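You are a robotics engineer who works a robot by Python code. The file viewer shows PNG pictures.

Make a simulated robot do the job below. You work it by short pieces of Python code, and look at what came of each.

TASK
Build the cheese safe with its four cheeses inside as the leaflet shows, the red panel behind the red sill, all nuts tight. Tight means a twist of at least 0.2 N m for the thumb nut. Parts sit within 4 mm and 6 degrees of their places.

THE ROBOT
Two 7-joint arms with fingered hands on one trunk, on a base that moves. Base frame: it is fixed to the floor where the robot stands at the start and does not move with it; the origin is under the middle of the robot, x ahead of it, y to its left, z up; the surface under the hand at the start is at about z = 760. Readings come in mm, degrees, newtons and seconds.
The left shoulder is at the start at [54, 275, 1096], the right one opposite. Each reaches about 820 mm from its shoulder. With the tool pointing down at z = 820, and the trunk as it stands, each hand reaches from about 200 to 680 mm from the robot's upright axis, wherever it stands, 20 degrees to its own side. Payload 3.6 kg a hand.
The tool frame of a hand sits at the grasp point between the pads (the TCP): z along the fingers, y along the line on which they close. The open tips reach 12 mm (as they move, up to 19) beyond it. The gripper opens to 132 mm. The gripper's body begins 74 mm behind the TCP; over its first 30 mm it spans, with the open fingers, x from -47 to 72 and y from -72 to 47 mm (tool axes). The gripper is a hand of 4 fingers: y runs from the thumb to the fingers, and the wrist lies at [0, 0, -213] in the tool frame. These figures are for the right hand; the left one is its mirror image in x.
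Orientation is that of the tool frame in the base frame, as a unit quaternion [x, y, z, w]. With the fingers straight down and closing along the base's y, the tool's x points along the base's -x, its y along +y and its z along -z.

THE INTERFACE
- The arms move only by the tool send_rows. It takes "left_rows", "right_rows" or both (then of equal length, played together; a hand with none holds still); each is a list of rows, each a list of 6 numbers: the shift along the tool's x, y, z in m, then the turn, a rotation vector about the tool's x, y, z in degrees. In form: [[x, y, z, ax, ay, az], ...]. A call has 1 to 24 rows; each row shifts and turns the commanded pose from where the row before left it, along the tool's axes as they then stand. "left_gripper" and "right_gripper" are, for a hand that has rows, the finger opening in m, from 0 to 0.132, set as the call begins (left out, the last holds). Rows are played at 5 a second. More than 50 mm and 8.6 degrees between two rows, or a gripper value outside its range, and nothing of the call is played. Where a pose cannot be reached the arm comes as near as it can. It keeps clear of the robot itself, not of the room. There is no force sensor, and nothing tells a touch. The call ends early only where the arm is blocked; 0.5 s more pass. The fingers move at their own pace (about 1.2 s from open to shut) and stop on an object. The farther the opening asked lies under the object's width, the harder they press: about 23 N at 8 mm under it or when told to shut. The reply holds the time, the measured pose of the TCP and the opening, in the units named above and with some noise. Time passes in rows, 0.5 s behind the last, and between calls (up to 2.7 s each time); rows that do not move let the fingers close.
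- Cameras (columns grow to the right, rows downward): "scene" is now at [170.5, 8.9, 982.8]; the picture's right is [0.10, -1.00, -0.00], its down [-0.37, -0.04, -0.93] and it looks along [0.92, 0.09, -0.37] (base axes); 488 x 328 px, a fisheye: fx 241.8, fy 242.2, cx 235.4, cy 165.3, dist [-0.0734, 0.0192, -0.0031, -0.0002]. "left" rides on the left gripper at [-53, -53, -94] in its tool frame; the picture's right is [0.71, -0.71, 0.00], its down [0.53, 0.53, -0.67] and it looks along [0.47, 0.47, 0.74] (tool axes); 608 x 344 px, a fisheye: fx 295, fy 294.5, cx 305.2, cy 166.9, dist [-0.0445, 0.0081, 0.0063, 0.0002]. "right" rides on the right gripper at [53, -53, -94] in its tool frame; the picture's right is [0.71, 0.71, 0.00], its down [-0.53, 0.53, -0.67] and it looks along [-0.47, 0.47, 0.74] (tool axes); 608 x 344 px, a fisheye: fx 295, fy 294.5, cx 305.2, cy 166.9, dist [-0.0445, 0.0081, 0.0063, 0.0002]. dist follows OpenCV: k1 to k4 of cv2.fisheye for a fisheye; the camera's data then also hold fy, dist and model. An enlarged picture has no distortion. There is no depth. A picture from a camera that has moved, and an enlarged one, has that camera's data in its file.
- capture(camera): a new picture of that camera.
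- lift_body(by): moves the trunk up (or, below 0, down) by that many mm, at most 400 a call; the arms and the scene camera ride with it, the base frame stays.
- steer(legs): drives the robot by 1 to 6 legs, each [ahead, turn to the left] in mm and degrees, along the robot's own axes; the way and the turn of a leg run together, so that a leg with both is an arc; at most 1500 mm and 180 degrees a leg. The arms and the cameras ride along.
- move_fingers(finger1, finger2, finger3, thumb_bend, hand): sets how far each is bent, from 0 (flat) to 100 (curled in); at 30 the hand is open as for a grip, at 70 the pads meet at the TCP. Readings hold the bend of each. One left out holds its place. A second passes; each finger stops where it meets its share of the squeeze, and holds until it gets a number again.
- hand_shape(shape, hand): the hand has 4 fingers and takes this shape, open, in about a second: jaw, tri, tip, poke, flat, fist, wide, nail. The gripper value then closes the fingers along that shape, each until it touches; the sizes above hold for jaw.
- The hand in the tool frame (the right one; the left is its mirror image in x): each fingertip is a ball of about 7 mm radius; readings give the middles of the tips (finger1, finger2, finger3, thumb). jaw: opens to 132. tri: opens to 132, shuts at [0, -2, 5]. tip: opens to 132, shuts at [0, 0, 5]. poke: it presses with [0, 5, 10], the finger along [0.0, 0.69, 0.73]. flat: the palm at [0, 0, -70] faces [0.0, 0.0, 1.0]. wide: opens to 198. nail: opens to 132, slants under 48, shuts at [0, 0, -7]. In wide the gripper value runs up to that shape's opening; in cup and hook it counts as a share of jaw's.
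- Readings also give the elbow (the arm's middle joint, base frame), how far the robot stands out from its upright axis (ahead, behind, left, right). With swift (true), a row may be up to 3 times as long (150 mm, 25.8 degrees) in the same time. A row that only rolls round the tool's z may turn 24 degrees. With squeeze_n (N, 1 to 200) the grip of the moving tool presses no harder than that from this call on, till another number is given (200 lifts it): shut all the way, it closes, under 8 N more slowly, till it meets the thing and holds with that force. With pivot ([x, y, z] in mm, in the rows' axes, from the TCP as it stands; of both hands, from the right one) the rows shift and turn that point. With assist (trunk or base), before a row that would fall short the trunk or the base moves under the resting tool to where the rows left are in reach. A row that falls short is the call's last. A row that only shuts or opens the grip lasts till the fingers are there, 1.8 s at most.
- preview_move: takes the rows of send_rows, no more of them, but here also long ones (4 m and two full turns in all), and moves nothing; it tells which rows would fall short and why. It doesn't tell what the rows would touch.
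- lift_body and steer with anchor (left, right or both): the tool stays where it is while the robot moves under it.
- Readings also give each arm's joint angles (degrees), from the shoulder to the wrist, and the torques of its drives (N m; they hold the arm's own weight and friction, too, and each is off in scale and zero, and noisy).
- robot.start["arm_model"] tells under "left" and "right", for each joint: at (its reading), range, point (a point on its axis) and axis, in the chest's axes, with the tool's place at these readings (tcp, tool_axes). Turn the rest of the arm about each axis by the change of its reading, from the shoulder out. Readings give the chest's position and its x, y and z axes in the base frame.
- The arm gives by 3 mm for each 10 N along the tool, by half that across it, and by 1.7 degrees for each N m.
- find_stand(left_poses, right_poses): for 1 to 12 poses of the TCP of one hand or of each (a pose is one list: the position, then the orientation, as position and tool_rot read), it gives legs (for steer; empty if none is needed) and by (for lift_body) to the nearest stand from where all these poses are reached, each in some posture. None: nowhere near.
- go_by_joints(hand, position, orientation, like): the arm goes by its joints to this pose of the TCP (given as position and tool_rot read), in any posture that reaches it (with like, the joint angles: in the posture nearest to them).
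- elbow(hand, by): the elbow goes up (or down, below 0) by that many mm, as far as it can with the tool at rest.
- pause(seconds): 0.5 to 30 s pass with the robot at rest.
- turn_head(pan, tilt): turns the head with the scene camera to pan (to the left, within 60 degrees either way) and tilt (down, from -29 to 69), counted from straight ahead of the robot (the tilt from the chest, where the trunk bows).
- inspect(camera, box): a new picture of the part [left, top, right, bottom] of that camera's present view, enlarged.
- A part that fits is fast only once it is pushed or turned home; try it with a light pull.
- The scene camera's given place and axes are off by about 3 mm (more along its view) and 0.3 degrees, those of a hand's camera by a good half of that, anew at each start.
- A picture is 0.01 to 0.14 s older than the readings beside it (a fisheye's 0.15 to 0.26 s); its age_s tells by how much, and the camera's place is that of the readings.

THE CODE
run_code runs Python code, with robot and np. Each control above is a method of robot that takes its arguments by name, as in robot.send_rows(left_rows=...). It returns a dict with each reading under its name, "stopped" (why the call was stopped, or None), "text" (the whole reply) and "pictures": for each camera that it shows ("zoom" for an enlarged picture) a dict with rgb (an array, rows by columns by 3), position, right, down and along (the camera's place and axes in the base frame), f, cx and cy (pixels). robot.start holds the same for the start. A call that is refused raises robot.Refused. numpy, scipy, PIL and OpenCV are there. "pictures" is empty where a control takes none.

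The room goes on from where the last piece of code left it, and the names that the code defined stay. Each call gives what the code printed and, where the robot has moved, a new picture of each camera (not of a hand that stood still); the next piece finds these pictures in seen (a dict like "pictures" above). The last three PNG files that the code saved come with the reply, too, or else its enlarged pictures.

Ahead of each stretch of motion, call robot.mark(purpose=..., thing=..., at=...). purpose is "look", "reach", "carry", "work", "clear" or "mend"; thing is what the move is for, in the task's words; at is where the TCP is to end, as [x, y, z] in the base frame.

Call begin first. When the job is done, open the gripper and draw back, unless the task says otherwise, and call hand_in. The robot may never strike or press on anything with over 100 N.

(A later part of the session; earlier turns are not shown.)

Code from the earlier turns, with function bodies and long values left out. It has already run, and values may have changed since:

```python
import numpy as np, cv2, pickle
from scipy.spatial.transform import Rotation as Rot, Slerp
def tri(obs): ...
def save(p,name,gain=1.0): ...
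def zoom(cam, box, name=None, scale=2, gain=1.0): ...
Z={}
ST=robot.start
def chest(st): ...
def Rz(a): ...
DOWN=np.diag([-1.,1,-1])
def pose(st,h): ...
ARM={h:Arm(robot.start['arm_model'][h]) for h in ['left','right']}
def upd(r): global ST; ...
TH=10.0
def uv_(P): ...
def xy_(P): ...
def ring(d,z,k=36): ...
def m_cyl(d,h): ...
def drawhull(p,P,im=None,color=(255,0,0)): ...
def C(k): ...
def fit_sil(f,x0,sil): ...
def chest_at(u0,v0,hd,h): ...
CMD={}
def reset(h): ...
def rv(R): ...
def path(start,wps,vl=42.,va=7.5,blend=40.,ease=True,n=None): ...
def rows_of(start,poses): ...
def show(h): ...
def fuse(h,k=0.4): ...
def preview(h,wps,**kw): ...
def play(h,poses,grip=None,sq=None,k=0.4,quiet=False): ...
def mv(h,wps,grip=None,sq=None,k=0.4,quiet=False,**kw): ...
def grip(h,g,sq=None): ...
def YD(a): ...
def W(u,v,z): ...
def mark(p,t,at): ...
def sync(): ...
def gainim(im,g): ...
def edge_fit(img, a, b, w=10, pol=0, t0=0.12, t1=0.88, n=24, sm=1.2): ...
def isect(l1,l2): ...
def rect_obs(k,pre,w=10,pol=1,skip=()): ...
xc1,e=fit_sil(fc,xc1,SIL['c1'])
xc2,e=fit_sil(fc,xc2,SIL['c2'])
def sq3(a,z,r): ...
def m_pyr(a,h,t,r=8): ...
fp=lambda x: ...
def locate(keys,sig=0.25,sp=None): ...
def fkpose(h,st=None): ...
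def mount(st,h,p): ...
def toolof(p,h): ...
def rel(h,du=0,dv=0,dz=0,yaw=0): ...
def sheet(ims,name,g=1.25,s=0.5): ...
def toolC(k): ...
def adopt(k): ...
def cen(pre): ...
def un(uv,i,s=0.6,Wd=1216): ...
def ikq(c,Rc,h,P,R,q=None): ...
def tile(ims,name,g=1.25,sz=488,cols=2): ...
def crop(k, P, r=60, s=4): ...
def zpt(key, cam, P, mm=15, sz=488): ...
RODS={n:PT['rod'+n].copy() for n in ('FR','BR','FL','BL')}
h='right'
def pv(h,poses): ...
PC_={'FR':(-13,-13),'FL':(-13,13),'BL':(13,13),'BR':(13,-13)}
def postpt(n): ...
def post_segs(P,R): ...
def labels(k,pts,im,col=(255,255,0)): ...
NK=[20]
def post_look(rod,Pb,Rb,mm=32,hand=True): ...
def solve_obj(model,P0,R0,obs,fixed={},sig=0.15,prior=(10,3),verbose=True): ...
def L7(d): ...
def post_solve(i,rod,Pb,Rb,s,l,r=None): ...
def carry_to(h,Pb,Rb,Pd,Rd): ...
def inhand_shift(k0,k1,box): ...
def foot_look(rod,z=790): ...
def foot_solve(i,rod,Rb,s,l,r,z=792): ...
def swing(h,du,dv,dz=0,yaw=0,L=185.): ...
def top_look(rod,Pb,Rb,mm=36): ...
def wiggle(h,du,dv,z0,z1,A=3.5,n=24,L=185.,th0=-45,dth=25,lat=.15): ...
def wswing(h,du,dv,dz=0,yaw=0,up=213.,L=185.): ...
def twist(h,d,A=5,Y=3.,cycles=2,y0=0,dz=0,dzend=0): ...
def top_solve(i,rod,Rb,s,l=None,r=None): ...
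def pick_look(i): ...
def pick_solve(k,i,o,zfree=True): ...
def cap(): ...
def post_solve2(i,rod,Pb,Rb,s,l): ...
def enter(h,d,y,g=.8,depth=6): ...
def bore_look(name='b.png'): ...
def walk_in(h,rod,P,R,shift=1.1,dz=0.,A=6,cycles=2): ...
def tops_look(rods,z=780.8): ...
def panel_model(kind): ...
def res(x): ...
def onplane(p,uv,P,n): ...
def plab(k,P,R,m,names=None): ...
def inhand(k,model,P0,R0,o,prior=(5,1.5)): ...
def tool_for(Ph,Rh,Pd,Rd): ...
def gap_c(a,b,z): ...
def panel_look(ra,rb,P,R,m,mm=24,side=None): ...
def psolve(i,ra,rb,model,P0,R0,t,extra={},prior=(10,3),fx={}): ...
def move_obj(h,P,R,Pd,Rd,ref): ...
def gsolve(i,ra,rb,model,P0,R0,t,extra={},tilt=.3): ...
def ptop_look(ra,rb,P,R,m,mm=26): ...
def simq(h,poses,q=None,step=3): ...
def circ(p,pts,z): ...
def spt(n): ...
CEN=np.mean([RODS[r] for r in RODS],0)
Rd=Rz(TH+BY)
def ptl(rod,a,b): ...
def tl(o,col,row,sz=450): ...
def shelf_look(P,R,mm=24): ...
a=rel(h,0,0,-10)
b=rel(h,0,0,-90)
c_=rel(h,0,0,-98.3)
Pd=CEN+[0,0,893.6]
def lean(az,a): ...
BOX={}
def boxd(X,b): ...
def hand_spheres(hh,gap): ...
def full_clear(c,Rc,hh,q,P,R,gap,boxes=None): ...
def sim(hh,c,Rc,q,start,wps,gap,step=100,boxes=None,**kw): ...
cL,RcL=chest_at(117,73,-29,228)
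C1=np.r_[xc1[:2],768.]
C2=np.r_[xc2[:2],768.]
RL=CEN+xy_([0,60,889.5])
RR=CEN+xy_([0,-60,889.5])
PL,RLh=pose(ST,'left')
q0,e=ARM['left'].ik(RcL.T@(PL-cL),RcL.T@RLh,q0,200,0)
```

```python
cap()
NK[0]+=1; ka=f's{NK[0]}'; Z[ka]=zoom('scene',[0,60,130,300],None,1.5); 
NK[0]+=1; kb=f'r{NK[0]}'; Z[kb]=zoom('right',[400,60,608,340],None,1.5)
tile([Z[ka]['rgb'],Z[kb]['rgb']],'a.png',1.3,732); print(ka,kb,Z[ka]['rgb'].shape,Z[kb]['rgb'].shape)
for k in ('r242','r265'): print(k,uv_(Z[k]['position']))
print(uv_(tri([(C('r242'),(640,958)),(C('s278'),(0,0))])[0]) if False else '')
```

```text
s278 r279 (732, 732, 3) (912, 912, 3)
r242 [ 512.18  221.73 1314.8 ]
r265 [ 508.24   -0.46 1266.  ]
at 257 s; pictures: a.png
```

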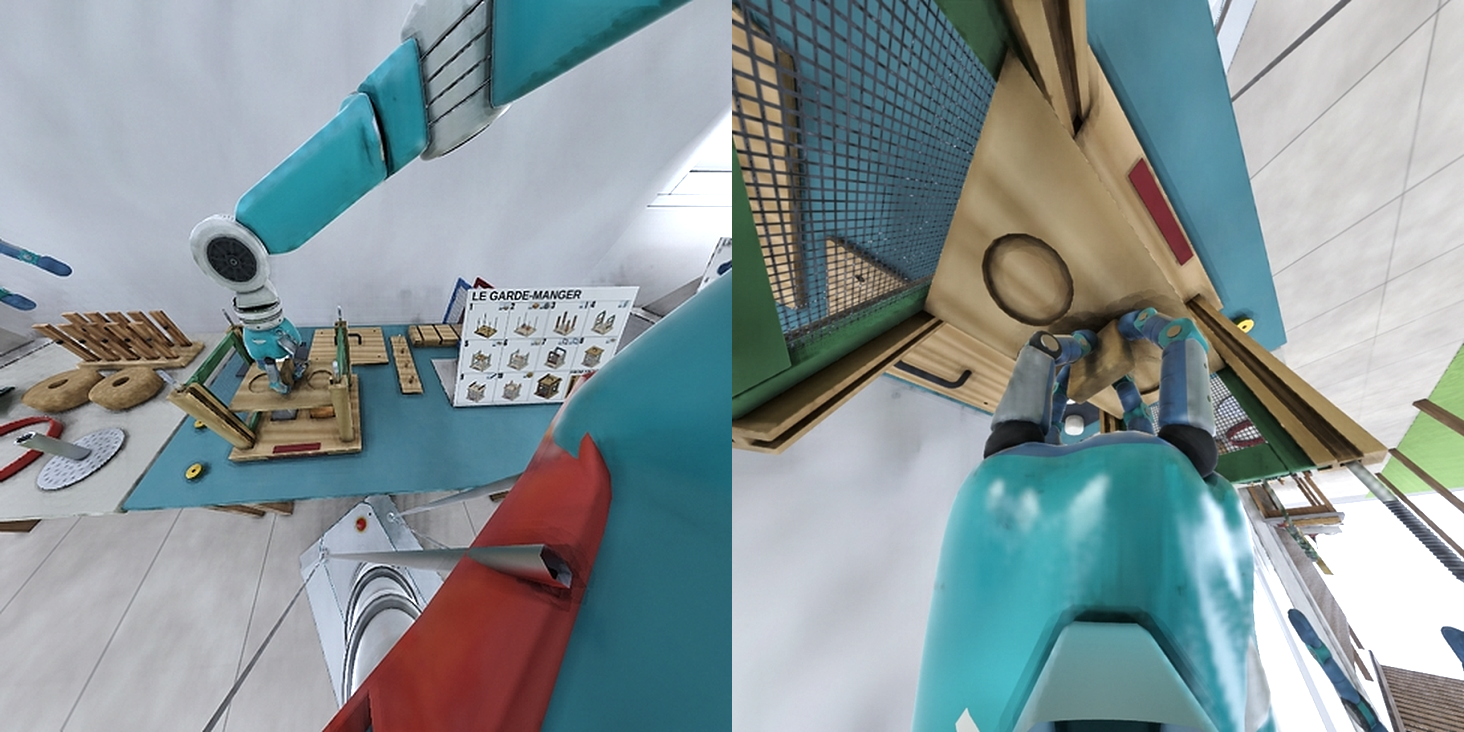

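```python
Rp1=lean(0,10)@YD(45); Rq1=Rz(-90)@Rp1
PIV=W(164.6,47.6,0)
def turned(P,R,a): return PIV+Rz(a)@(P-PIV),Rz(a)@R
hov1=(C1+xy_([25,15,310]),Rp1)
pre=turned(*hov1,59); print(uv_(pre[0]))
reset('left'); c,Rc=chest(ST)
q=sim('left',c,Rc,np.array(ST['left_joint angles']),CMD['left'],[pre],132); print(preview('left',[pre]))
q=sim('left',cL,RcL,q,hov1,[(C1+[0,0,24],Rp1)],60)
q1=sim('left',cL,RcL,q,(C1+[0,0,24],Rp1),[(C1+[0,0,310],Rp1),(RL+[0,0,190],Rq1),(RL+[0,0,24],Rq1)],56)
for az,yaw in ((180,45),(180,135),(135,0),(135,90),(90,45),(-90,-45)):
    Rp=lean(az,10)@YD(yaw); Rq=Rz((90-az+180)%360-180)@Rp; print('c2 lean',az,'yaw',yaw,'cam az',yaw-45,'->',yaw-45+90-az)
    q=sim('left',cL,RcL,q1,(RL+[0,0,24],Rq1),[(RL+[0,0,190],Rq1),(C2+xy_([-60,-20,310]),Rp),(C2+[0,0,24],Rp)],60)
    q=sim('left',cL,RcL,q,(C2+[0,0,24],Rp),[(C2+xy_([-40,-20,310]),Rp),(RR+[0,0,190],Rq),(RR+[0,0,24],Rq)],56)
```

```text
[ 228.3   650.97 1078.  ]
  n 9 err 0.0 end q [ 57.  84. -61.  89. -79.  89.   1.] elbow [ -25.  593. 1330.] j7 1.0 44.0 j6 93.0 {}
every row is in reach
left fingertips at the last pose, as now bent (base frame): [[82.0, 746.0, 1064.0], [46.0, 651.0, 1082.0], [142.0, 614.0, 1081.0], [177.0, 709.0, 1064.0]]
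  n 8 err 0.0 end q [ 39.  58. -71.  65. -91.  61.  -6.] elbow [ 540.  426. 1179.] j7 -6.0 1.0 j6 86.0 {'fore': (39, 'rodBL', 7)}
  n 24 err 0.0 end q [  40.   73.  -75.  131. -121.   81.  -36.] elbow [ 532.  479. 1237.] j7 -36.0 6.0 j6 90.0 {'hand': (7, 'handle', 23), 'body': (26, 'railL', 23)}
c2 lean 180 yaw 45 cam az 0 -> -90
  n 25 err 0.0 end q [ 35.  61. -69.  52. -93.  43. -19.] elbow [ 531.  446. 1182.] j7 -36.0 2.0 j6 89.0 {'hand': (6, 'railL', 0), 'body': (44, 'railL', 0)}
  n 24 err 0.0 end q [  43.   64.  -74.  127. -124.   66.  -31.] elbow [ 548.  439. 1214.] j7 -31.0 0.0 j6 75.0 {'hand': (7, 'handle', 23), 'body': (26, 'railR', 23), 'cam': (30, 'railR', 23)}
c2 lean 180 yaw 135 cam az 90 -> 0
  n 36 err 128.1 end q [  64.   55. -147.   53. -164.  -18. -166.] elbow [ 580.  376. 1238.] j7 -172.0 -35.0 j6 91.0 {'hand': (6, 'railL', 0), 'body': (44, 'railL', 0)}
  n 24 err 162.9 end q [ 122.    0. -147.  138. -164.   39. -172.] elbow [ 443.   44. 1432.] j7 -172.0 -169.0 j6 68.0 {'hand': (7, 'handle', 23), 'body': (26, 'railR', 23)}
c2 lean 135 yaw 0 cam az -45 -> -90
  n 19 err 0.0 end q [ 35.  60. -66.  44. -77.  45. -81.] elbow [ 530.  441. 1175.] j7 -81.0 -35.0 j6 89.0 {'hand': (6, 'railL', 0), 'body': (44, 'railL', 0)}
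  n 20 err 0.0 end q [  44.   64.  -74.  127. -124.   66.  -31.] elbow [ 549.  439. 1214.] j7 -75.0 -29.0 j6 75.0 {'hand': (7, 'handle', 19), 'body': (26, 'railR', 19), 'cam': (30, 'railR', 19)}
c2 lean 135 yaw 90 cam az 45 -> 0
  n 31 err 0.0 end q [ 35.  60. -67.  44. -77.  45.   9.] elbow [ 531.  441. 1176.] j7 -35.0 38.0 j6 89.0 {'hand': (6, 'railL', 0), 'body': (44, 'railL', 0)}
  n 20 err 0.0 end q [  44.   64.  -75.  127. -124.   65.   59.] elbow [ 550.  438. 1216.] j7 15.0 61.0 j6 75.0 {'hand': (7, 'handle', 19), 'body': (26, 'railR', 19)}
c2 lean 90 yaw 45 cam az 0 -> 0
  n 25 err 0.0 end q [ 41.  48. -64.  15. -68.  59. -55.] elbow [ 545.  375. 1153.] j7 -55.0 -14.0 j6 89.0 {'hand': (6, 'railL', 0), 'body': (44, 'railL', 0)}
  n 20 err 0.0 end q [  45.   65.  -76.  127. -124.   65.   60.] elbow [ 550.  438. 1217.] j7 -43.0 61.0 j6 74.0 {'hand': (7, 'handle', 19), 'body': (26, 'railR', 19)}
c2 lean -90 yaw -45 cam az -90 -> 90
  n 18 err 0.0 end q [  43.   50.  -69.   33.  -97.   59. -114.] elbow [ 549.  381. 1163.] j7 -114.0 -35.0 j6 89.0 {'hand': (6, 'railL', 0), 'body': (44, 'railL', 0)}
  n 36 err 19.9 end q [  96.   50. -139.  126. -138.   27. -168.] elbow [ 595.  289. 1375.] j7 -172.0 -91.0 j6 84.0 {'hand': (7, 'handle', 35), 'body': (26, 'railR', 35)}
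at 257 s; pictures: scene
```

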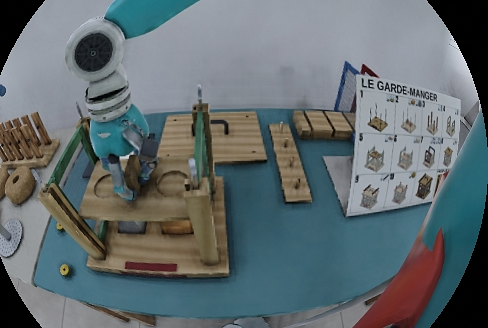

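```python
def play2(pl,pr,gl=None,gr=None,sq=None,k=0.4):
    n=max(len(pl),len(pr)); pl=pl+[pl[-1]]*(n-len(pl)); pr=pr+[pr[-1]]*(n-len(pr))
    rl=rows_of(CMD['left'],pl); rr=rows_of(CMD['right'],pr); nc=int(np.ceil(n/24)); sz=int(np.ceil(n/nc))
    for i in range(0,n,sz):
        a=dict(left_rows=rl[i:i+sz],right_rows=rr[i:i+sz])
        if i==0:
            if gl is not None: a['left_gripper']=gl/1000
            if gr is not None: a['right_gripper']=gr/1000
            if sq is not None: a['squeeze_n']=sq
        r=upd(robot.send_rows(**a)); j=min(i+sz,n)-1; CMD['left']=pl[j]; CMD['right']=pr[j]
        if r.get('stopped') or 'short' in r['text']:
            print(r['text'][:600]); show('left'); show('right'); reset('left'); reset('right'); raise RuntimeError('stopped')
    for hh in ('left','right'):
        show(hh)
        if k: fuse(hh,k)
h='right'; P0,R0=CMD[h]
mark('clear','shelf',P0+[0,0,165])
mv(h,[(P0+[0,0,3.5],R0)],grip=72,k=0,n=4)
fuse(h,.6); P0,R0=CMD[h]
pl=path(CMD['left'],[pre]); pr=path(CMD[h],[(P0+[0,0,30],R0,12),(P0+[0,0,165],R0,28)],n=len(pl))
play2(pl,pr,gl=62)
cap(); NK[0]+=1; k=zpt(f's{NK[0]}','scene',CEN+[0,0,893],125,1000); print(k)
save(labels(k,{**{n:CEN+[0,0,894]+Rd@spt('t'+n) for n in PC_},'RL':RL+[0,0,4.5],'RR':RR+[0,0,4.5]},Z[k]['rgb'].copy()),'a.png',1.3)
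```

```text
right t=259 uv [508.  189.8 917.6] d_uv [1.8 0.  0.6] d_rot [ 0.11  0.23 -0.09] gap 71.4 elbow [ 569.  -62. 1266.] q [ 80.  24. -99.  86.  84. -62.  21.] tq [12.14, 2.22, 3.01, 1.5, -0.18, -0.12, 0.01]
left t=262 uv [ 228.4  650.1 1077.3] d_uv [ 0.1 -0.8 -0.7] d_rot [0.11 0.08 0.08] gap 61.9 elbow [ -28.  592. 1323.] q [ 56.  85. -60.  90. -78.  90.   1.] tq [12.13, 6.68, 5.72, -1.03, 0.18, 0.15, 0.22]
right t=262 uv [ 509.7  188.2 1082.7] d_uv [ 2.5 -1.5  0.3] d_rot [ 0.04  0.09 -0.04] gap 71.4 elbow [ 582.  -87. 1370.] q [ 96.  34. -90.  98.  99. -73.  21.] tq [12.28, 2.21, 3.47, -0.69, -0.12, -0.18, 0.0]
s280
at 262 s; pictures: scene, right, left, a.png
```

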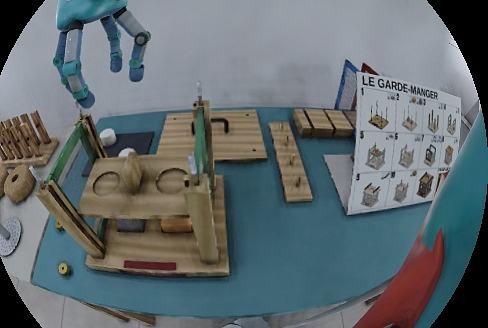

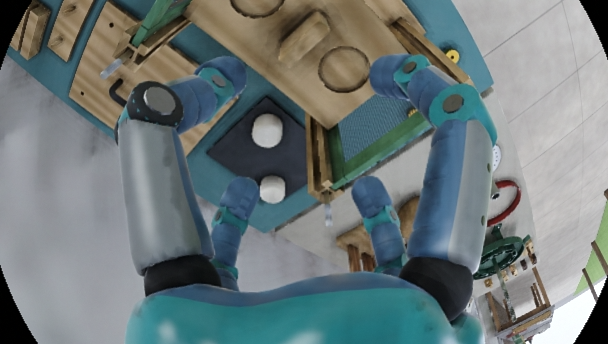

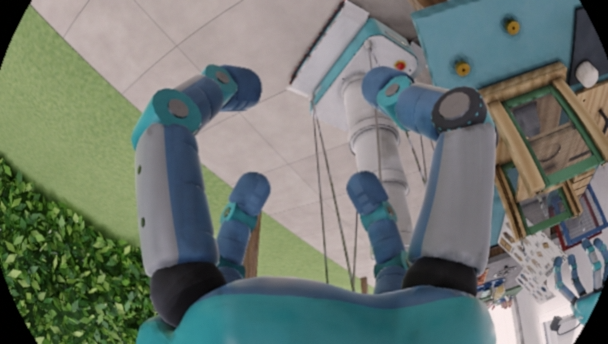

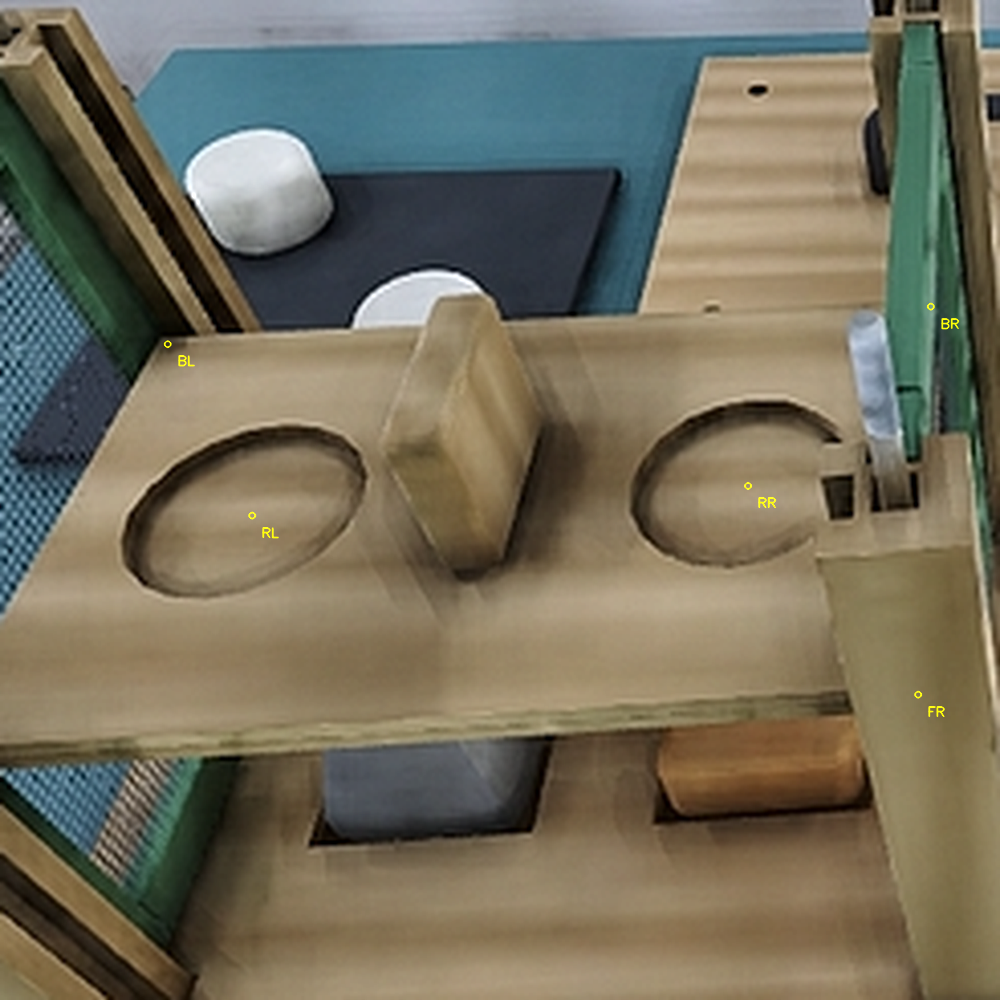

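```python
NK[0]+=1; kr=zpt(f'r{NK[0]}','right',CEN+[0,0,893],125,1000); print(kr)
save(labels(kr,{**{n:CEN+[0,0,894]+Rd@spt('t'+n) for n in PC_},'RL':RL+[0,0,4.5],'RR':RR+[0,0,4.5],**RODS},Z[kr]['rgb'].copy()),'a.png',1.3)
mark('reach','first round cheese',C1+[0,0,24])
r=upd(robot.steer(legs=[[0,-59]])); print(r['text'][:200])
r=upd(robot.turn_head(pan=45,tilt=45))
reset('left'); reset('right'); show('left'); show('right'); print(ST['robot x, y, heading'],uv_(ST['chest position']))
cap()
```

```text
r281
clock: 265.3
left_position: [677.7, 410.5, 1078.4]
left_tool_rot: [-0.457, 0.885, 0.028, -0.084]
left_finger_gap: 62.3
left_shape: jaw
left_bend: [52.0, 51.0, 51.0, 51.0]
left_fingertips: [[-36.9, -0.
left t=267 uv [ 738.6  286.6 1078.2] d_uv [0. 0. 0.] d_rot [0. 0. 0.] gap 62.3 elbow [ 560.  477. 1323.] q [ 57.  85. -60.  90. -78.  90.   2.] tq [11.48, 7.42, 5.78, -0.94, 0.27, 0.04, 0.19]
right t=267 uv [ 480.8 -189.7 1080.7] d_uv [0. 0. 0.] d_rot [0. 0. 0.] gap 71.4 elbow [ 281. -393. 1368.] q [ 96.  35. -90.  98.  99. -73.  21.] tq [11.93, 2.63, 3.27, -0.27, -0.2, -0.05, 0.0]
[126.4, 85.2, -19.3] [ 141.24   61.61 1296.2 ]
at 267 s; pictures: scene, right, left, a.png
```

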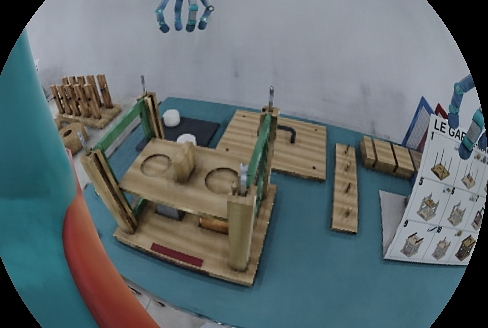

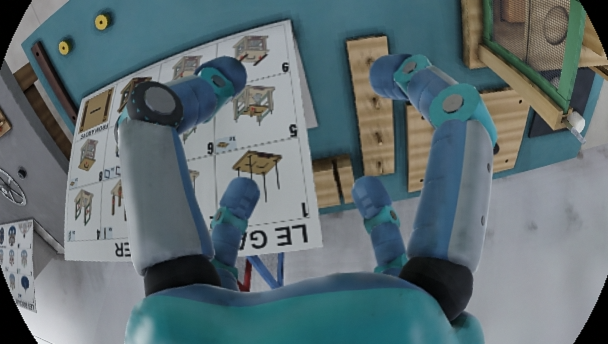

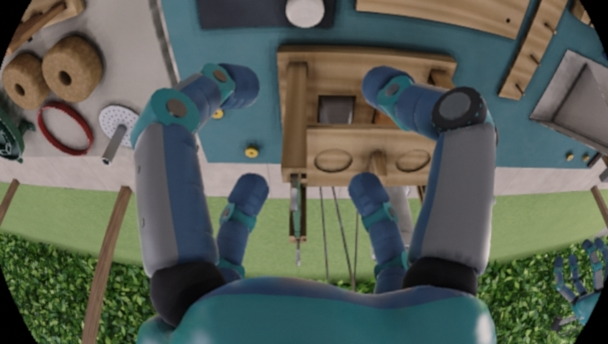

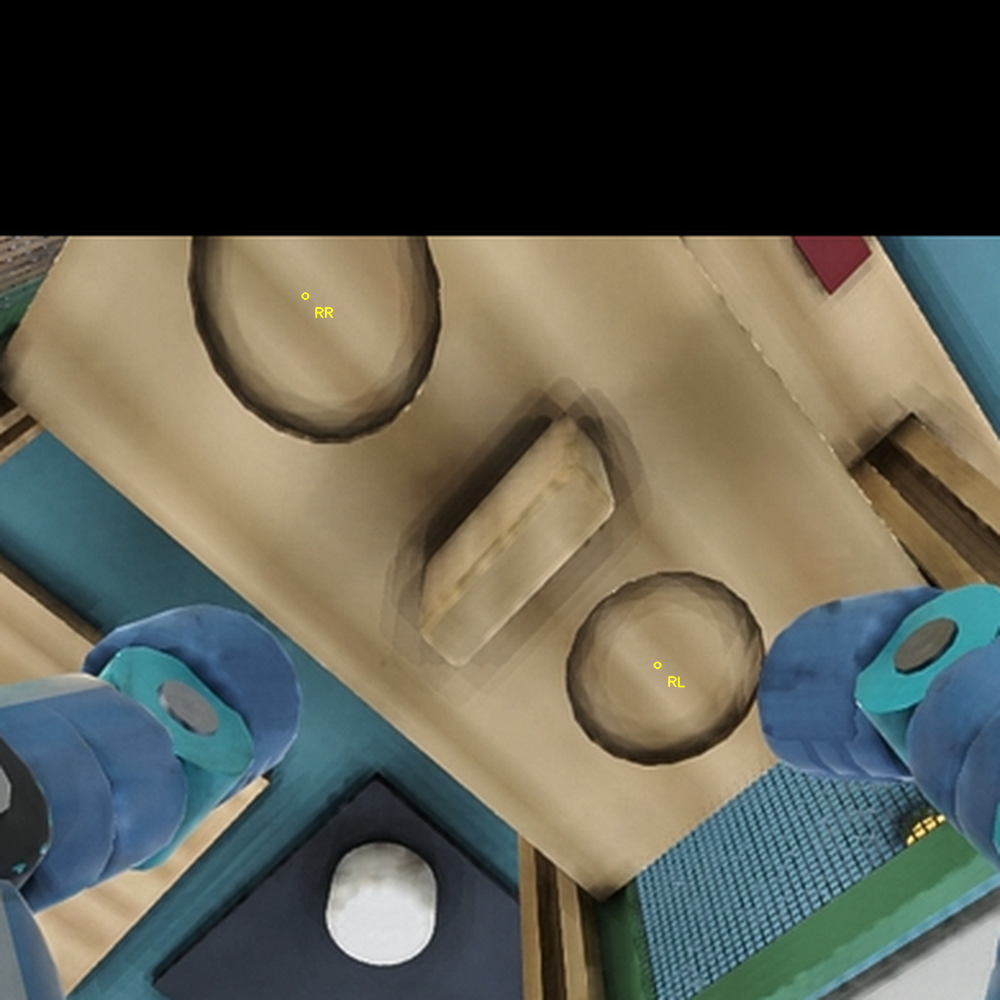

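```python
for z in (893.6,895):
    print(z,circ(C('s280'),[(121,545),(290,425),(367,475),(190,598),(170,465),(320,552)],z)[0],circ(C('s280'),[(631,495),(765,400),(725,567),(660,440),(660,548),(825,422)],z)[0])
    print(z,circ(C('r281'),[(567,675),(672,571),(662,765),(600,595),(745,600),(735,735)],z)[0],circ(C('r281'),[(189,280),(441,305),(330,444),(230,385),(405,405)],z)[0])
tops_look(['FL','BL','BR','FR'])
NK[0]+=1; k=zpt(f'l{NK[0]}','left',C1+[0,0,17],45,600); print(k)
M1=m_cyl(48.2,34.1)
save(drawhull(C(k),M1+C1),'a.png',1.2)
```

```text
893.6 [513.65 251.53  27.85] [512.78 130.48  27.22]
893.6 [510.27 252.69  28.09] [509.53 131.33  27.48]
895 [512.4  250.53  27.71] [511.53 130.09  27.08]
895 [510.   252.1   27.95] [509.27 131.35  27.34]
pictures 286
l292
at 267 s; pictures: b.png, a.png
```

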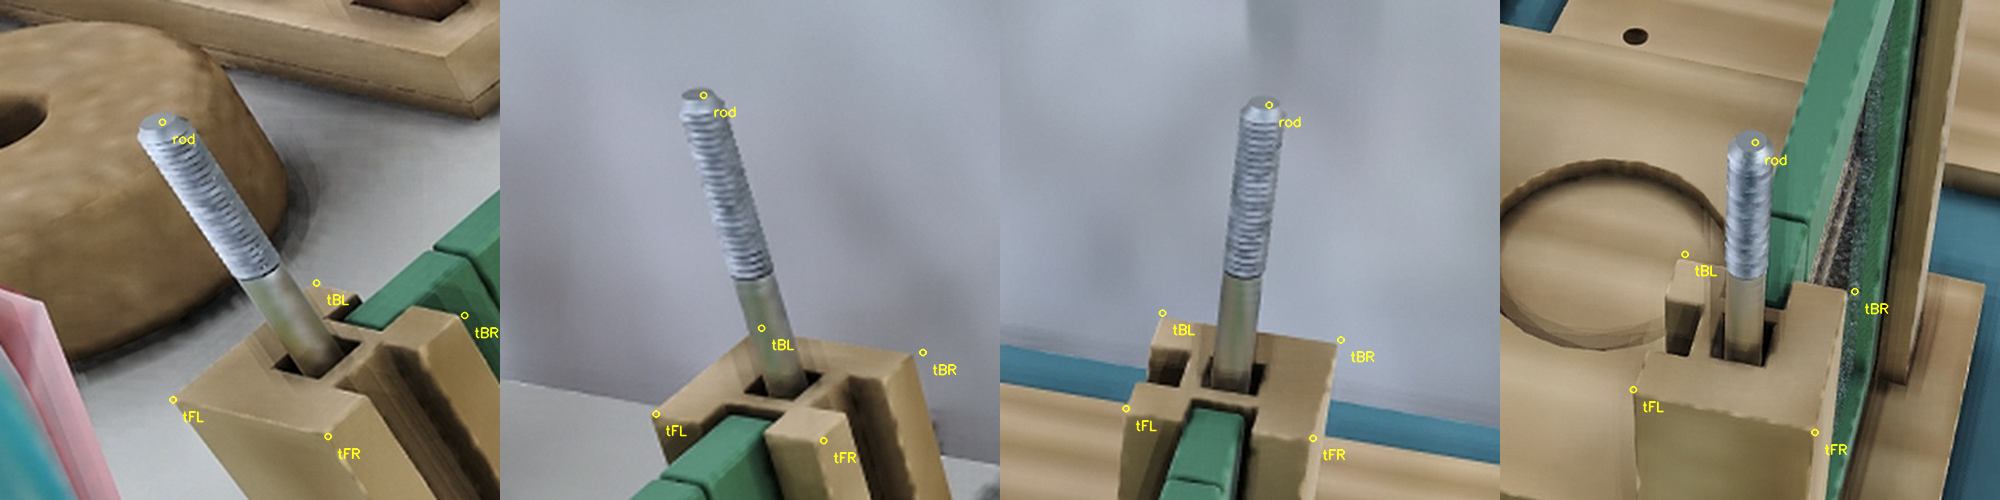

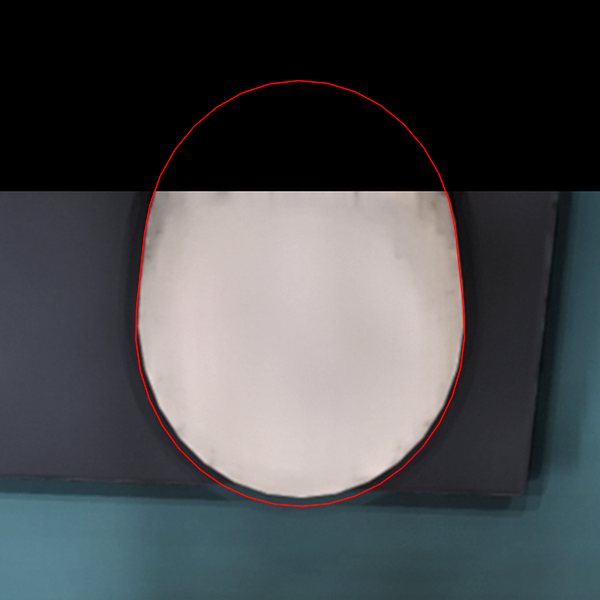

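```python
h='left'
RL=W(510.9,249.9,891); RR=W(510.3,129.7,891)
def on_cheese(Cc,R,dz=21): return Cc+[0,0,dz]-R[:,2]*5
G=on_cheese(C1,Rp1)
wps=[(G-Rp1[:,2]*55,Rp1)]
c,Rc=chest(ST); sim('left',c,Rc,np.array(ST['left_joint angles']),CMD[h],wps+[(G,Rp1)],64)
mv(h,wps,grip=66,vl=38)
cap(); NK[0]+=1; k=zpt(f'l{NK[0]}','left',C1+[0,0,17],45,700); print(k)
save(drawhull(C(k),M1+C1),'a.png',1.2)
```

```text
n 8 err 0.0 end q [ 36.  63. -71.  74. -93.  60.  -1.] elbow [ 556.  440. 1186.] j7 -1.0 2.0 j6 87.0 {}
left t=269 uv [698.  287.5 847. ] d_uv [-2.  -1.3 -1.1] d_rot [ 0.02  0.12 -0.38] gap 65.9 elbow [ 560.  457. 1214.] q [ 38.  69. -68.  82. -92.  65.   1.] tq [10.62, 8.24, 5.28, -0.42, 0.34, 0.06, 0.22]
l293
at 269 s; pictures: scene, left, a.png
```

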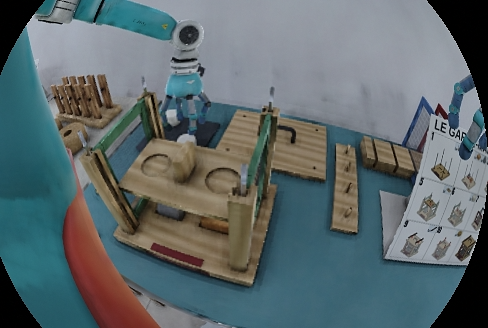

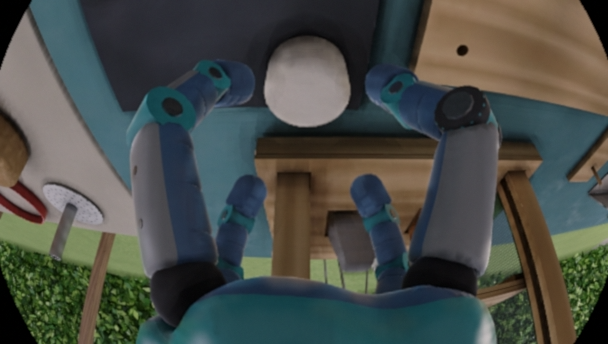

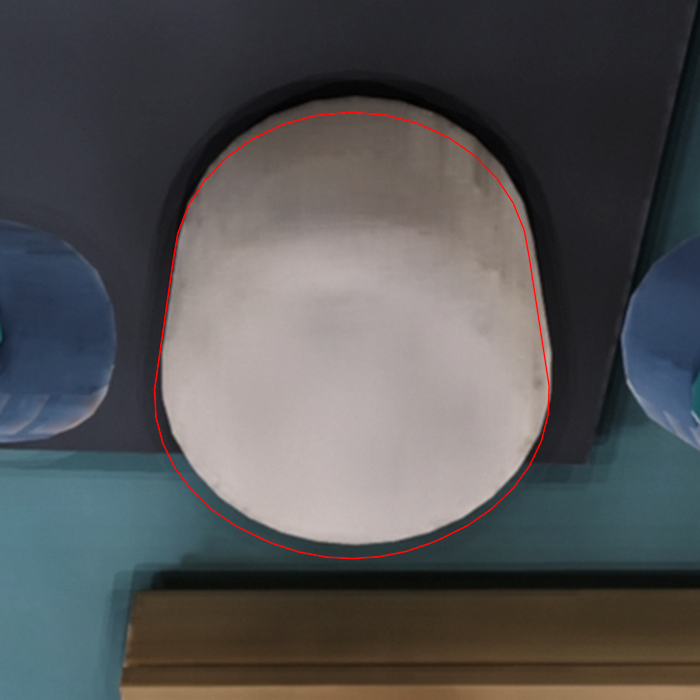

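```python
x,e=fit_sil(lambda x:M1+C1+[x[0],x[1],0],np.zeros(2),{'l293':np.array([(355,96),(355,544),(161,355),(552,355),(215,170),(500,165),(215,487),(500,483)])}); print(uv_(np.r_[x,0]),e)
C1m=C1+[x[0],x[1],0]
adopt('l293'); G=on_cheese(C1m,Rp1)
mv(h,[(G-Rp1[:,2]*18,Rp1,18),(G,Rp1,10)],k=0)
grip(h,0,8)
cap(); NK[0]+=1; k=zpt(f'l{NK[0]}','left',C1m+[0,0,17],45,700); print(k)
save(drawhull(C(k),M1+C1m),'a.png',1.2)
```

```text
[ 1.97 -0.74  0.  ] 0.6676234306842228
adopt [ 0.67 -0.71 -1.15] [-0.06  0.13 -0.19]
left t=271 uv [692.8 289.4 795.3] d_uv [0.3 1.4 1.4] d_rot [ 0.25 -0.06  0.22] gap 65.9 elbow [ 556.  441. 1186.] q [ 36.  63. -70.  74. -94.  61.  -1.] tq [11.48, 8.07, 4.57, 0.0, 0.26, 0.05, 0.2]
left t=272 uv [692.9 289.2 795.6] d_uv [0.5 1.1 1.7] d_rot [ 0.25 -0.06  0.22] gap 42.6 elbow [ 556.  441. 1186.] q [ 36.  63. -70.  74. -94.  61.  -1.] tq [10.65, 7.87, 4.32, -0.15, 0.27, 0.06, 0.18]
  tips [[-27.3, 0.2, 3.8], [0.9, 27.2, 5.8], [27.5, 0.4, 5.6], [0.2, -27.7, 5.3]] bend [57.0, 58.0, 58.0, 56.0]
l294
at 273 s; pictures: scene, left, a.png
```

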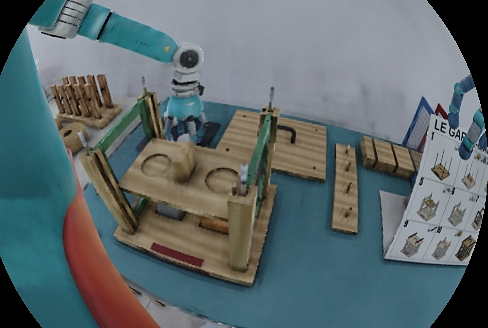

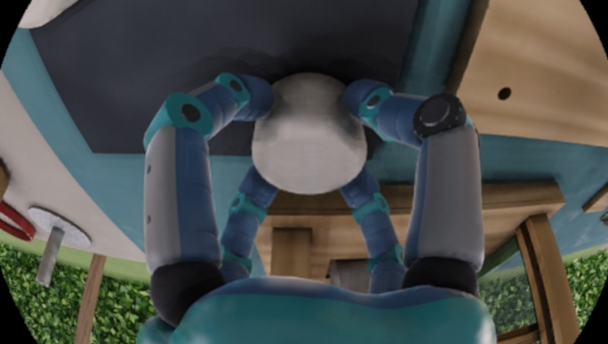

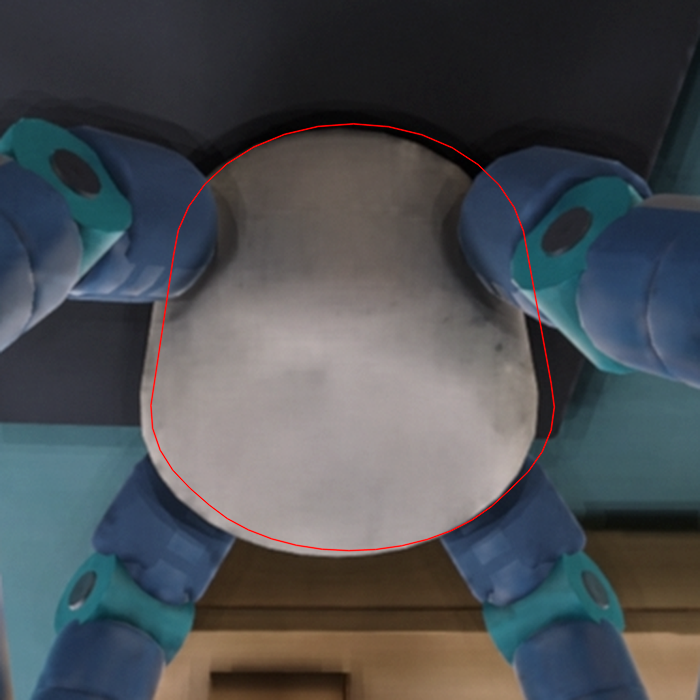

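```python
x,e=fit_sil(lambda x:M1+C1m+[x[0],x[1],0],np.zeros(2),{'l294':np.array([(340,127),(340,557),(140,395),(538,400),(165,480),(495,505),(240,160),(440,153)])}); print(uv_(np.r_[x,0]),e)
Cb=C1m+[x[0],x[1],0]; Pt_,Rt_=toolC('l294'); Ch=Rt_.T@(Cb-Pt_); Rch=Rt_.T; print(Ch)
def tool_cheese(Cd,turn): R=Rz(turn)@Rt_; return Cd-R@Ch,R
Pe,Re=tool_cheese(RL+[0,0,14],-90)
fuse(h,.6); P0,R0=CMD[h]
wps=[(P0+[0,0,12],R0,8),(P0+xy_([8,0,285]),Rz(-25)@R0),(Pe+xy_([0,-12,170]),Re),(Pe+xy_([0,-3,45]),Re,26),(Pe,Re,14)]
c,Rc=chest(ST); sim('left',c,Rc,np.array(ST['left_joint angles']),CMD[h],wps,44,blend=25); print(preview(h,wps))
mark('carry','first round cheese into the left recess of the shelf',Pe-[0,0,14])
mv(h,wps,k=0,blend=25,vl=40)
cap()
def cheese_look(Cd,Cr):
    NK[0]+=1; i=NK[0]; ims=[]
    for c,cam in (('s','scene'),('l','left')):
        k=zpt(f'{c}{i}',cam,Cd+[0,0,8],48,700); im=drawhull(C(k),M1+Cd); ims.append(drawhull(C(k),ring(55.4,0)+Cr+[0,0,4.5],im,(0,255,0)))
    tile(ims,'a.png',1.3,700); print('pictures',i); return i
i=cheese_look(RL+[0,0,14],W(511.3,250.6,891))
```

```text
[-1.11  1.31  0.  ] 0.44083929279530115
[-1.77 -2.24 28.73]
  n 26 err 11.2 end q [   8.   61.  -34.  137. -128.  105.  -47.] elbow [ 478.  499. 1137.] j7 -47.0 0.0 j6 115.0 {'hand': (13, 'railL', 24), 'body': (42, 'railL', 25)}
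left hand would fall short: row 16, 17, 18, 19, 20 (row 16: joint 4, 6 at its end (1 is at the shoulder); short by 8.0 mm and 3.0 degrees; another posture of the arm reaches the last pose; with assist the robot looks for a place from which the rows are in reach)
left fingertips at the last pose, as now bent (base frame): [[482.0, 318.0, 926.0], [474.0, 355.0, 933.0], [437.0, 348.0, 933.0], [443.0, 310.0, 926.0]]
clock: 277.1
left_position: [481.3, 329.5, 1100.1]
left_tool_rot: [0.24, 0.967, 0.074, -0.042]
left_finger_gap: 43.8
left_shape: jaw
left_bend: [57.0, 58.0, 58.0, 56.0]
left_fingertips: [[-27.3, 0.2, 3.8], [0.9, 27.2, 5.8], [27.5, 0.4, 5.6], [0.2, -27.6, 4.4]]
left_joint angles: [41.8, 84.1, -36.4, 143.7, -85.4, 101.6, -29.4]
left_joint torques: [9.03, 6.53, 4.56, -1.1, 0.23, 0.11, 0.26]
left_elbow: [453.0, 581.5, 1301.1]
left hand out of reach, approached as far as the arm can: row 4 (row 4: joint 4 at its end (1 is at the shoulder); short by 16.0 mm and 6.0 degrees)
right_position: [505.9, -
left t=277 uv [ 531.2  240.9 1100.1] d_uv [ 20.1  -6.8 166.3] d_rot [-0.17  0.06  6.99] gap 43.8 elbow [ 547.  494. 1301.] q [ 42.  84. -36. 144. -85. 102. -29.] tq [9.03, 6.53, 4.56, -1.1, 0.23, 0.11, 0.26]
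Traceback (most recent call last):
  File "code196", line 9, in <module>
    mv(h,wps,k=0,blend=25,vl=40)
    ~~^^^^^^^^^^^^^^^^^^^^^^^^^^
RuntimeError: stopped
at 277 s; pictures: scene, left
```

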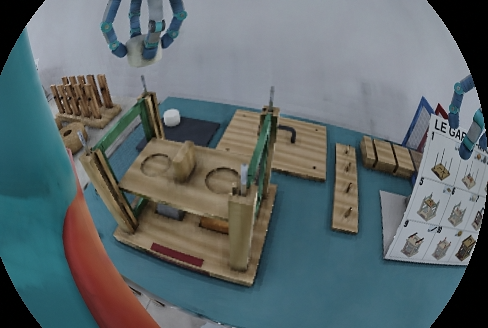

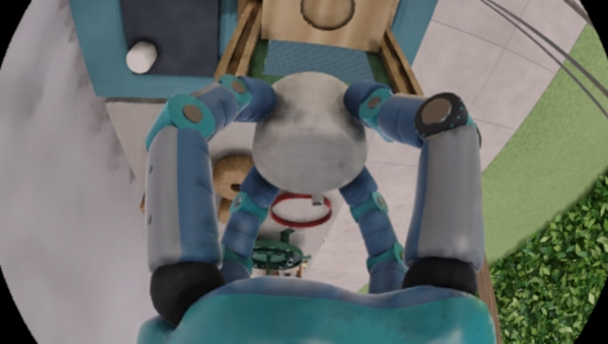

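```python
def ok(h,wps,**kw):
    t=preview(h,wps,**kw); good=t.startswith('every row'); 
    if not good: print(t[:400])
    return good
def go(h,wps,pk={},**kw):
    if not ok(h,wps,**{k:v for k,v in kw.items() if k in('vl','va','blend','n')}): raise RuntimeError('not in reach')
    return mv(h,wps,**kw)
wps=[(Pe+xy_([16,-12,110]),Re),(Pe+xy_([3,-4,45]),Re,26),(Pe,Re,14)]
c,Rc=chest(ST); sim('left',c,Rc,np.array(ST['left_joint angles']),CMD[h],wps+[(Pe-[0,0,14],Re)],44,blend=25); print(preview(h,wps+[(Pe-[0,0,14],Re)]))
```

```text
n 9 err 0.0 end q [  23.   71.  -56.  136. -125.   91.  -38.] elbow [ 522.  493. 1196.] j7 -38.0 -31.0 j6 101.0 {'hand': (10, 'handle', 8), 'body': (31, 'railL', 8)}
every row is in reach
left fingertips at the last pose, as now bent (base frame): [[483.0, 319.0, 913.0], [475.0, 357.0, 920.0], [438.0, 350.0, 919.0], [444.0, 312.0, 914.0]]
at 277 s; pictures: scene
```

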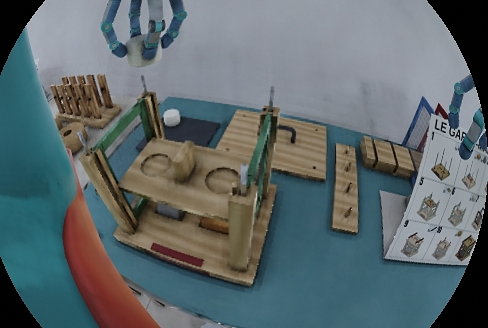

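```python
go(h,wps,k=0,blend=25,vl=36)
cap()
def cheese_look(Cd,Cr):
    NK[0]+=1; i=NK[0]; ims=[]
    for c,cam in (('s','scene'),('l','left')):
        k=zpt(f'{c}{i}',cam,Cd+[0,0,8],48,700); im=drawhull(C(k),M1+Cd); ims.append(drawhull(C(k),ring(55.4,0)+Cr+[0,0,4.5],im,(0,255,0)))
    tile(ims,'a.png',1.3,700); print('pictures',i); return i
RLc=W(511.3,250.6,891); RRc=W(510.5,130.4,891)
i=cheese_look(RL+[0,0,14],RLc)
```

```text
left t=279 uv [509.1 248.4 934.9] d_uv [-2.   0.6  1.1] d_rot [ 0.18 -0.16  0.02] gap 43.9 elbow [ 511.  501. 1179.] q [  17.   69.  -47.  138. -124.   97.  -40.] tq [7.11, 6.69, 4.32, 2.28, 0.31, 0.12, 0.21]
pictures 295
at 279 s; pictures: scene, left, a.png
```

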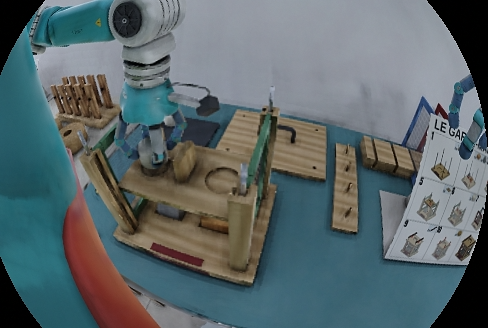

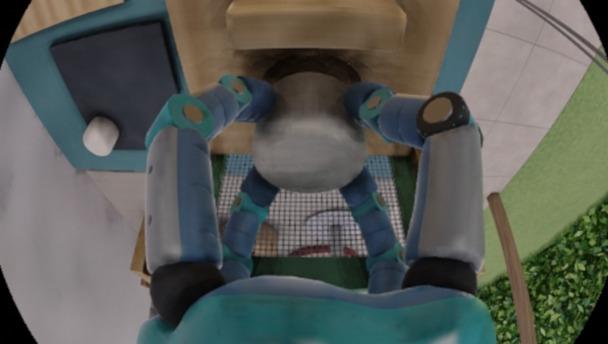

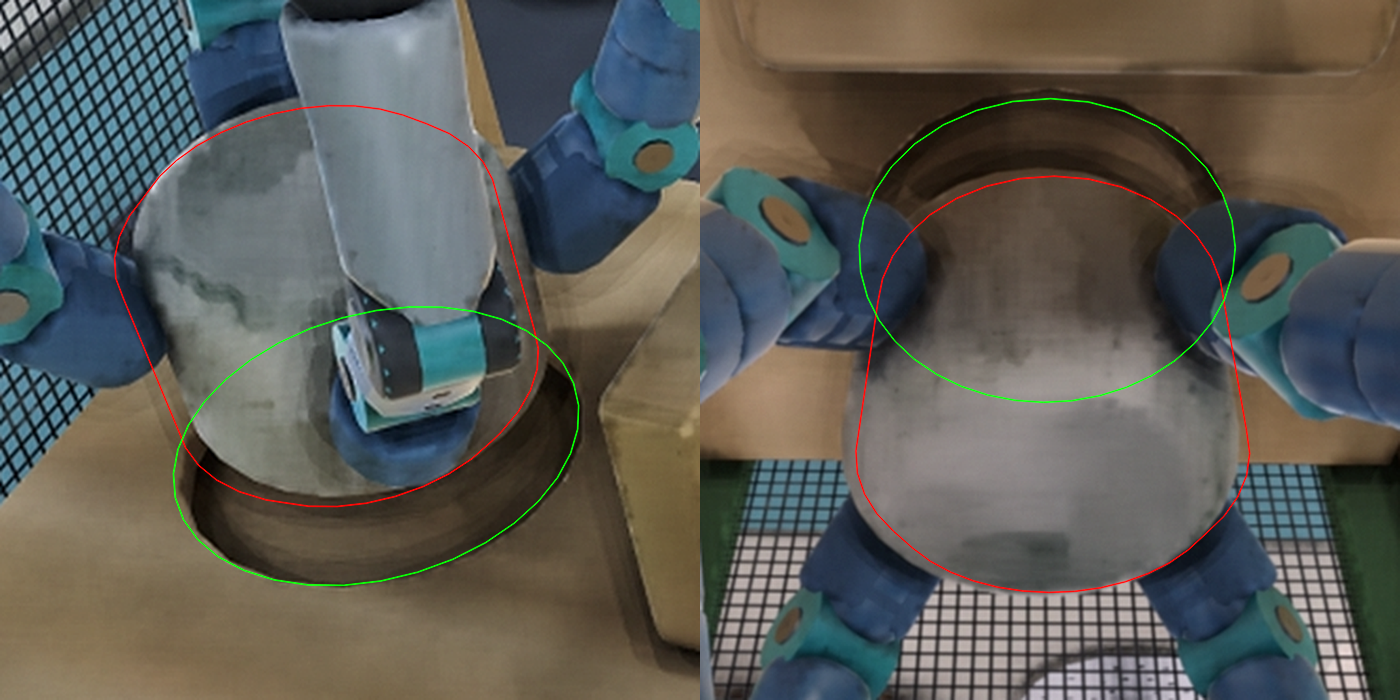

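```python
a=rel(h,-1.2,.9,-7); b=rel(h,-1.2,.9,-15)
mv(h,[(*a,4),(*b,3)],k=0)
cap(); i=cheese_look(RL,RLc)
```

```text
left t=281 uv [509.4 249.3 919.7] d_uv [-0.4  0.7  0.9] d_rot [ 0.07 -0.11  0.05] gap 44.0 elbow [ 506.  502. 1175.] q [  16.   68.  -48.  136. -127.   95.  -41.] tq [6.19, 6.91, 3.72, 1.73, 0.13, 0.07, 0.2]
pictures 296
at 281 s; pictures: scene, left, a.png
```

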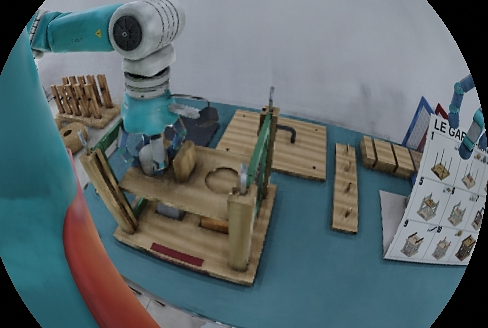

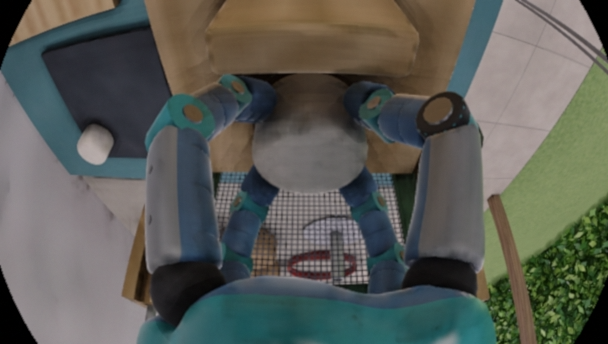

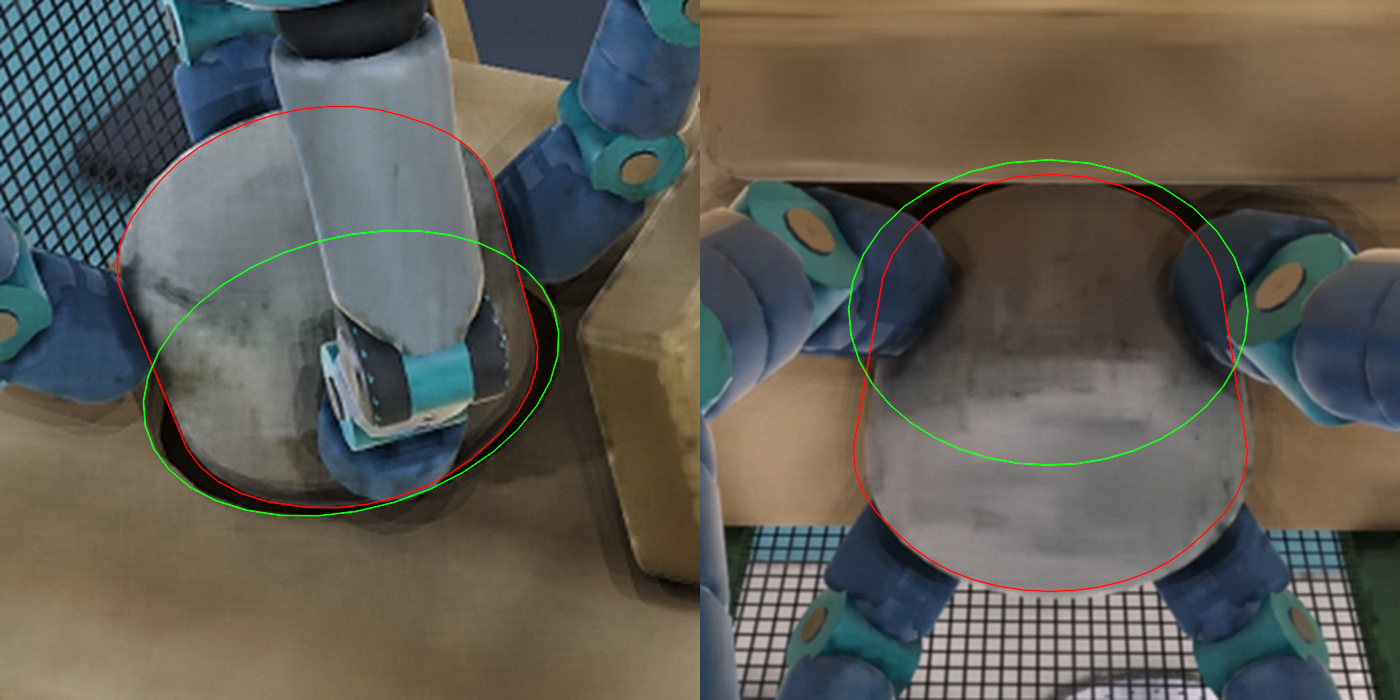

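```python
P0,R0=CMD[h]
mark('clear','first round cheese',P0+[0,0,160])
mv(h,[(P0+[0,0,1],R0)],grip=57,k=0,n=3)
fuse(h,.6); P0,R0=CMD[h]
Rp2=lean(135,10)@YD(90); G=on_cheese(C2,Rp2)
wps=[(P0-R0[:,2]*45,R0,14),(P0-R0[:,2]*110+xy_([16,0,0]),R0,30),(W(560,235,1080),Rz(25)@R0),(W(680,320,1080),Rz(95)@R0),(G-Rp2[:,2]*150,Rp2),(G-Rp2[:,2]*55,Rp2,30)]
c,Rc=chest(ST); q=sim('left',c,Rc,np.array(ST['left_joint angles']),CMD[h],wps+[(G,Rp2)],57,blend=25,va=8.4)
print(ok(h,wps,blend=25,va=8.4))
Rq2=Rz(-45)@Rp2
w2=[(G+[0,0,12],Rp2,8),(G+xy_([-30,-15,285]),Rz(-10)@Rp2),(RR+xy_([10,15,195]),Rq2),(RR+xy_([0,4,80]),Rq2),(RR+[0,0,26],Rq2)]
q=sim('left',c,Rc,q,(G,Rp2),w2,44,blend=25)
```

```text
left t=283 uv [511.3 249.8 919.8] d_uv [1.5 1.2 0. ] d_rot [ 0.18 -0.16  0.02] gap 57.2 elbow [ 506.  502. 1175.] q [  16.   68.  -48.  136. -127.   95.  -41.] tq [6.92, 6.52, 4.01, 1.99, 0.21, 0.08, 0.2]
  n 28 err 0.0 end q [  17.   56.  -27.   56. -108.   58.   15.] elbow [ 507.  465. 1133.] j7 -40.0 28.0 j6 108.0 {'hand': (8, 'railL', 0), 'body': (37, 'railL', 0)}
True
  n 21 err 0.0 end q [  21.   57.  -49.  132. -129.   83.   51.] elbow [ 516.  456. 1136.] j7 15.0 58.0 j6 94.0 {'hand': (10, 'handle', 20), 'body': (29, 'railR', 20)}
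at 283 s; pictures: scene, left
```

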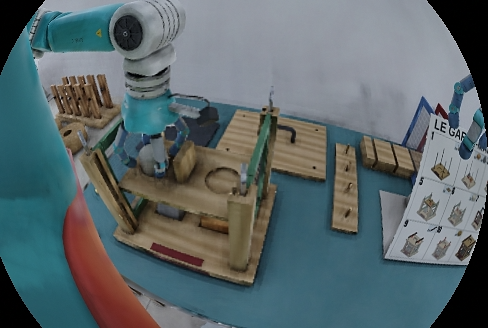

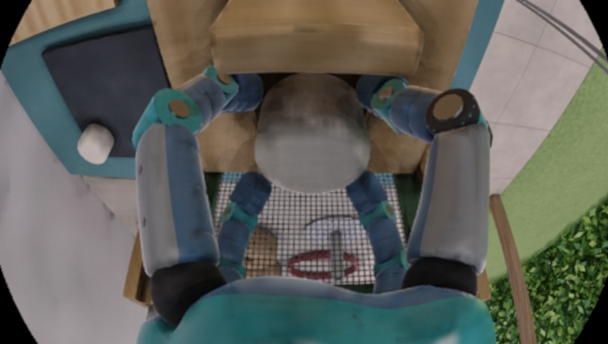

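```python
wps[0]=(P0+[0,0,14]-R0[:,2]*28,R0,14)
mark('reach','second round cheese',G)
go(h,wps[:2],blend=25,va=8.4,quiet=True,k=0) if False else None
ps=path(CMD[h],wps,blend=25,va=8.4)
play(h,ps[:14],k=0,quiet=True); play(h,ps[14:],grip=66)
cap(); NK[0]+=1; k=zpt(f'l{NK[0]}','left',C2+[0,0,17],45,700); print(k)
save(drawhull(C(k),M1+C2),'a.png',1.2)
NK[0]+=1; k=zpt(f's{NK[0]}','scene',RL+[0,0,12],48,700); im=drawhull(C(k),M1+RL); save(drawhull(C(k),ring(55.4,0)+RLc+[0,0,4.5],im,(0,255,0)),'b.png',1.2)
```

```text
left t=289 uv [782.1 394.6 849.2] d_uv [-0.3  1.2  1.1] d_rot [0.1  0.2  0.18] gap 65.9 elbow [ 509.  504. 1191.] q [ 18.  70. -39.  69. -96.  55.  23.] tq [9.02, 10.82, 4.96, 0.19, 0.11, -0.23, 0.26]
l297
at 289 s; pictures: scene, left, a.png, b.png
```

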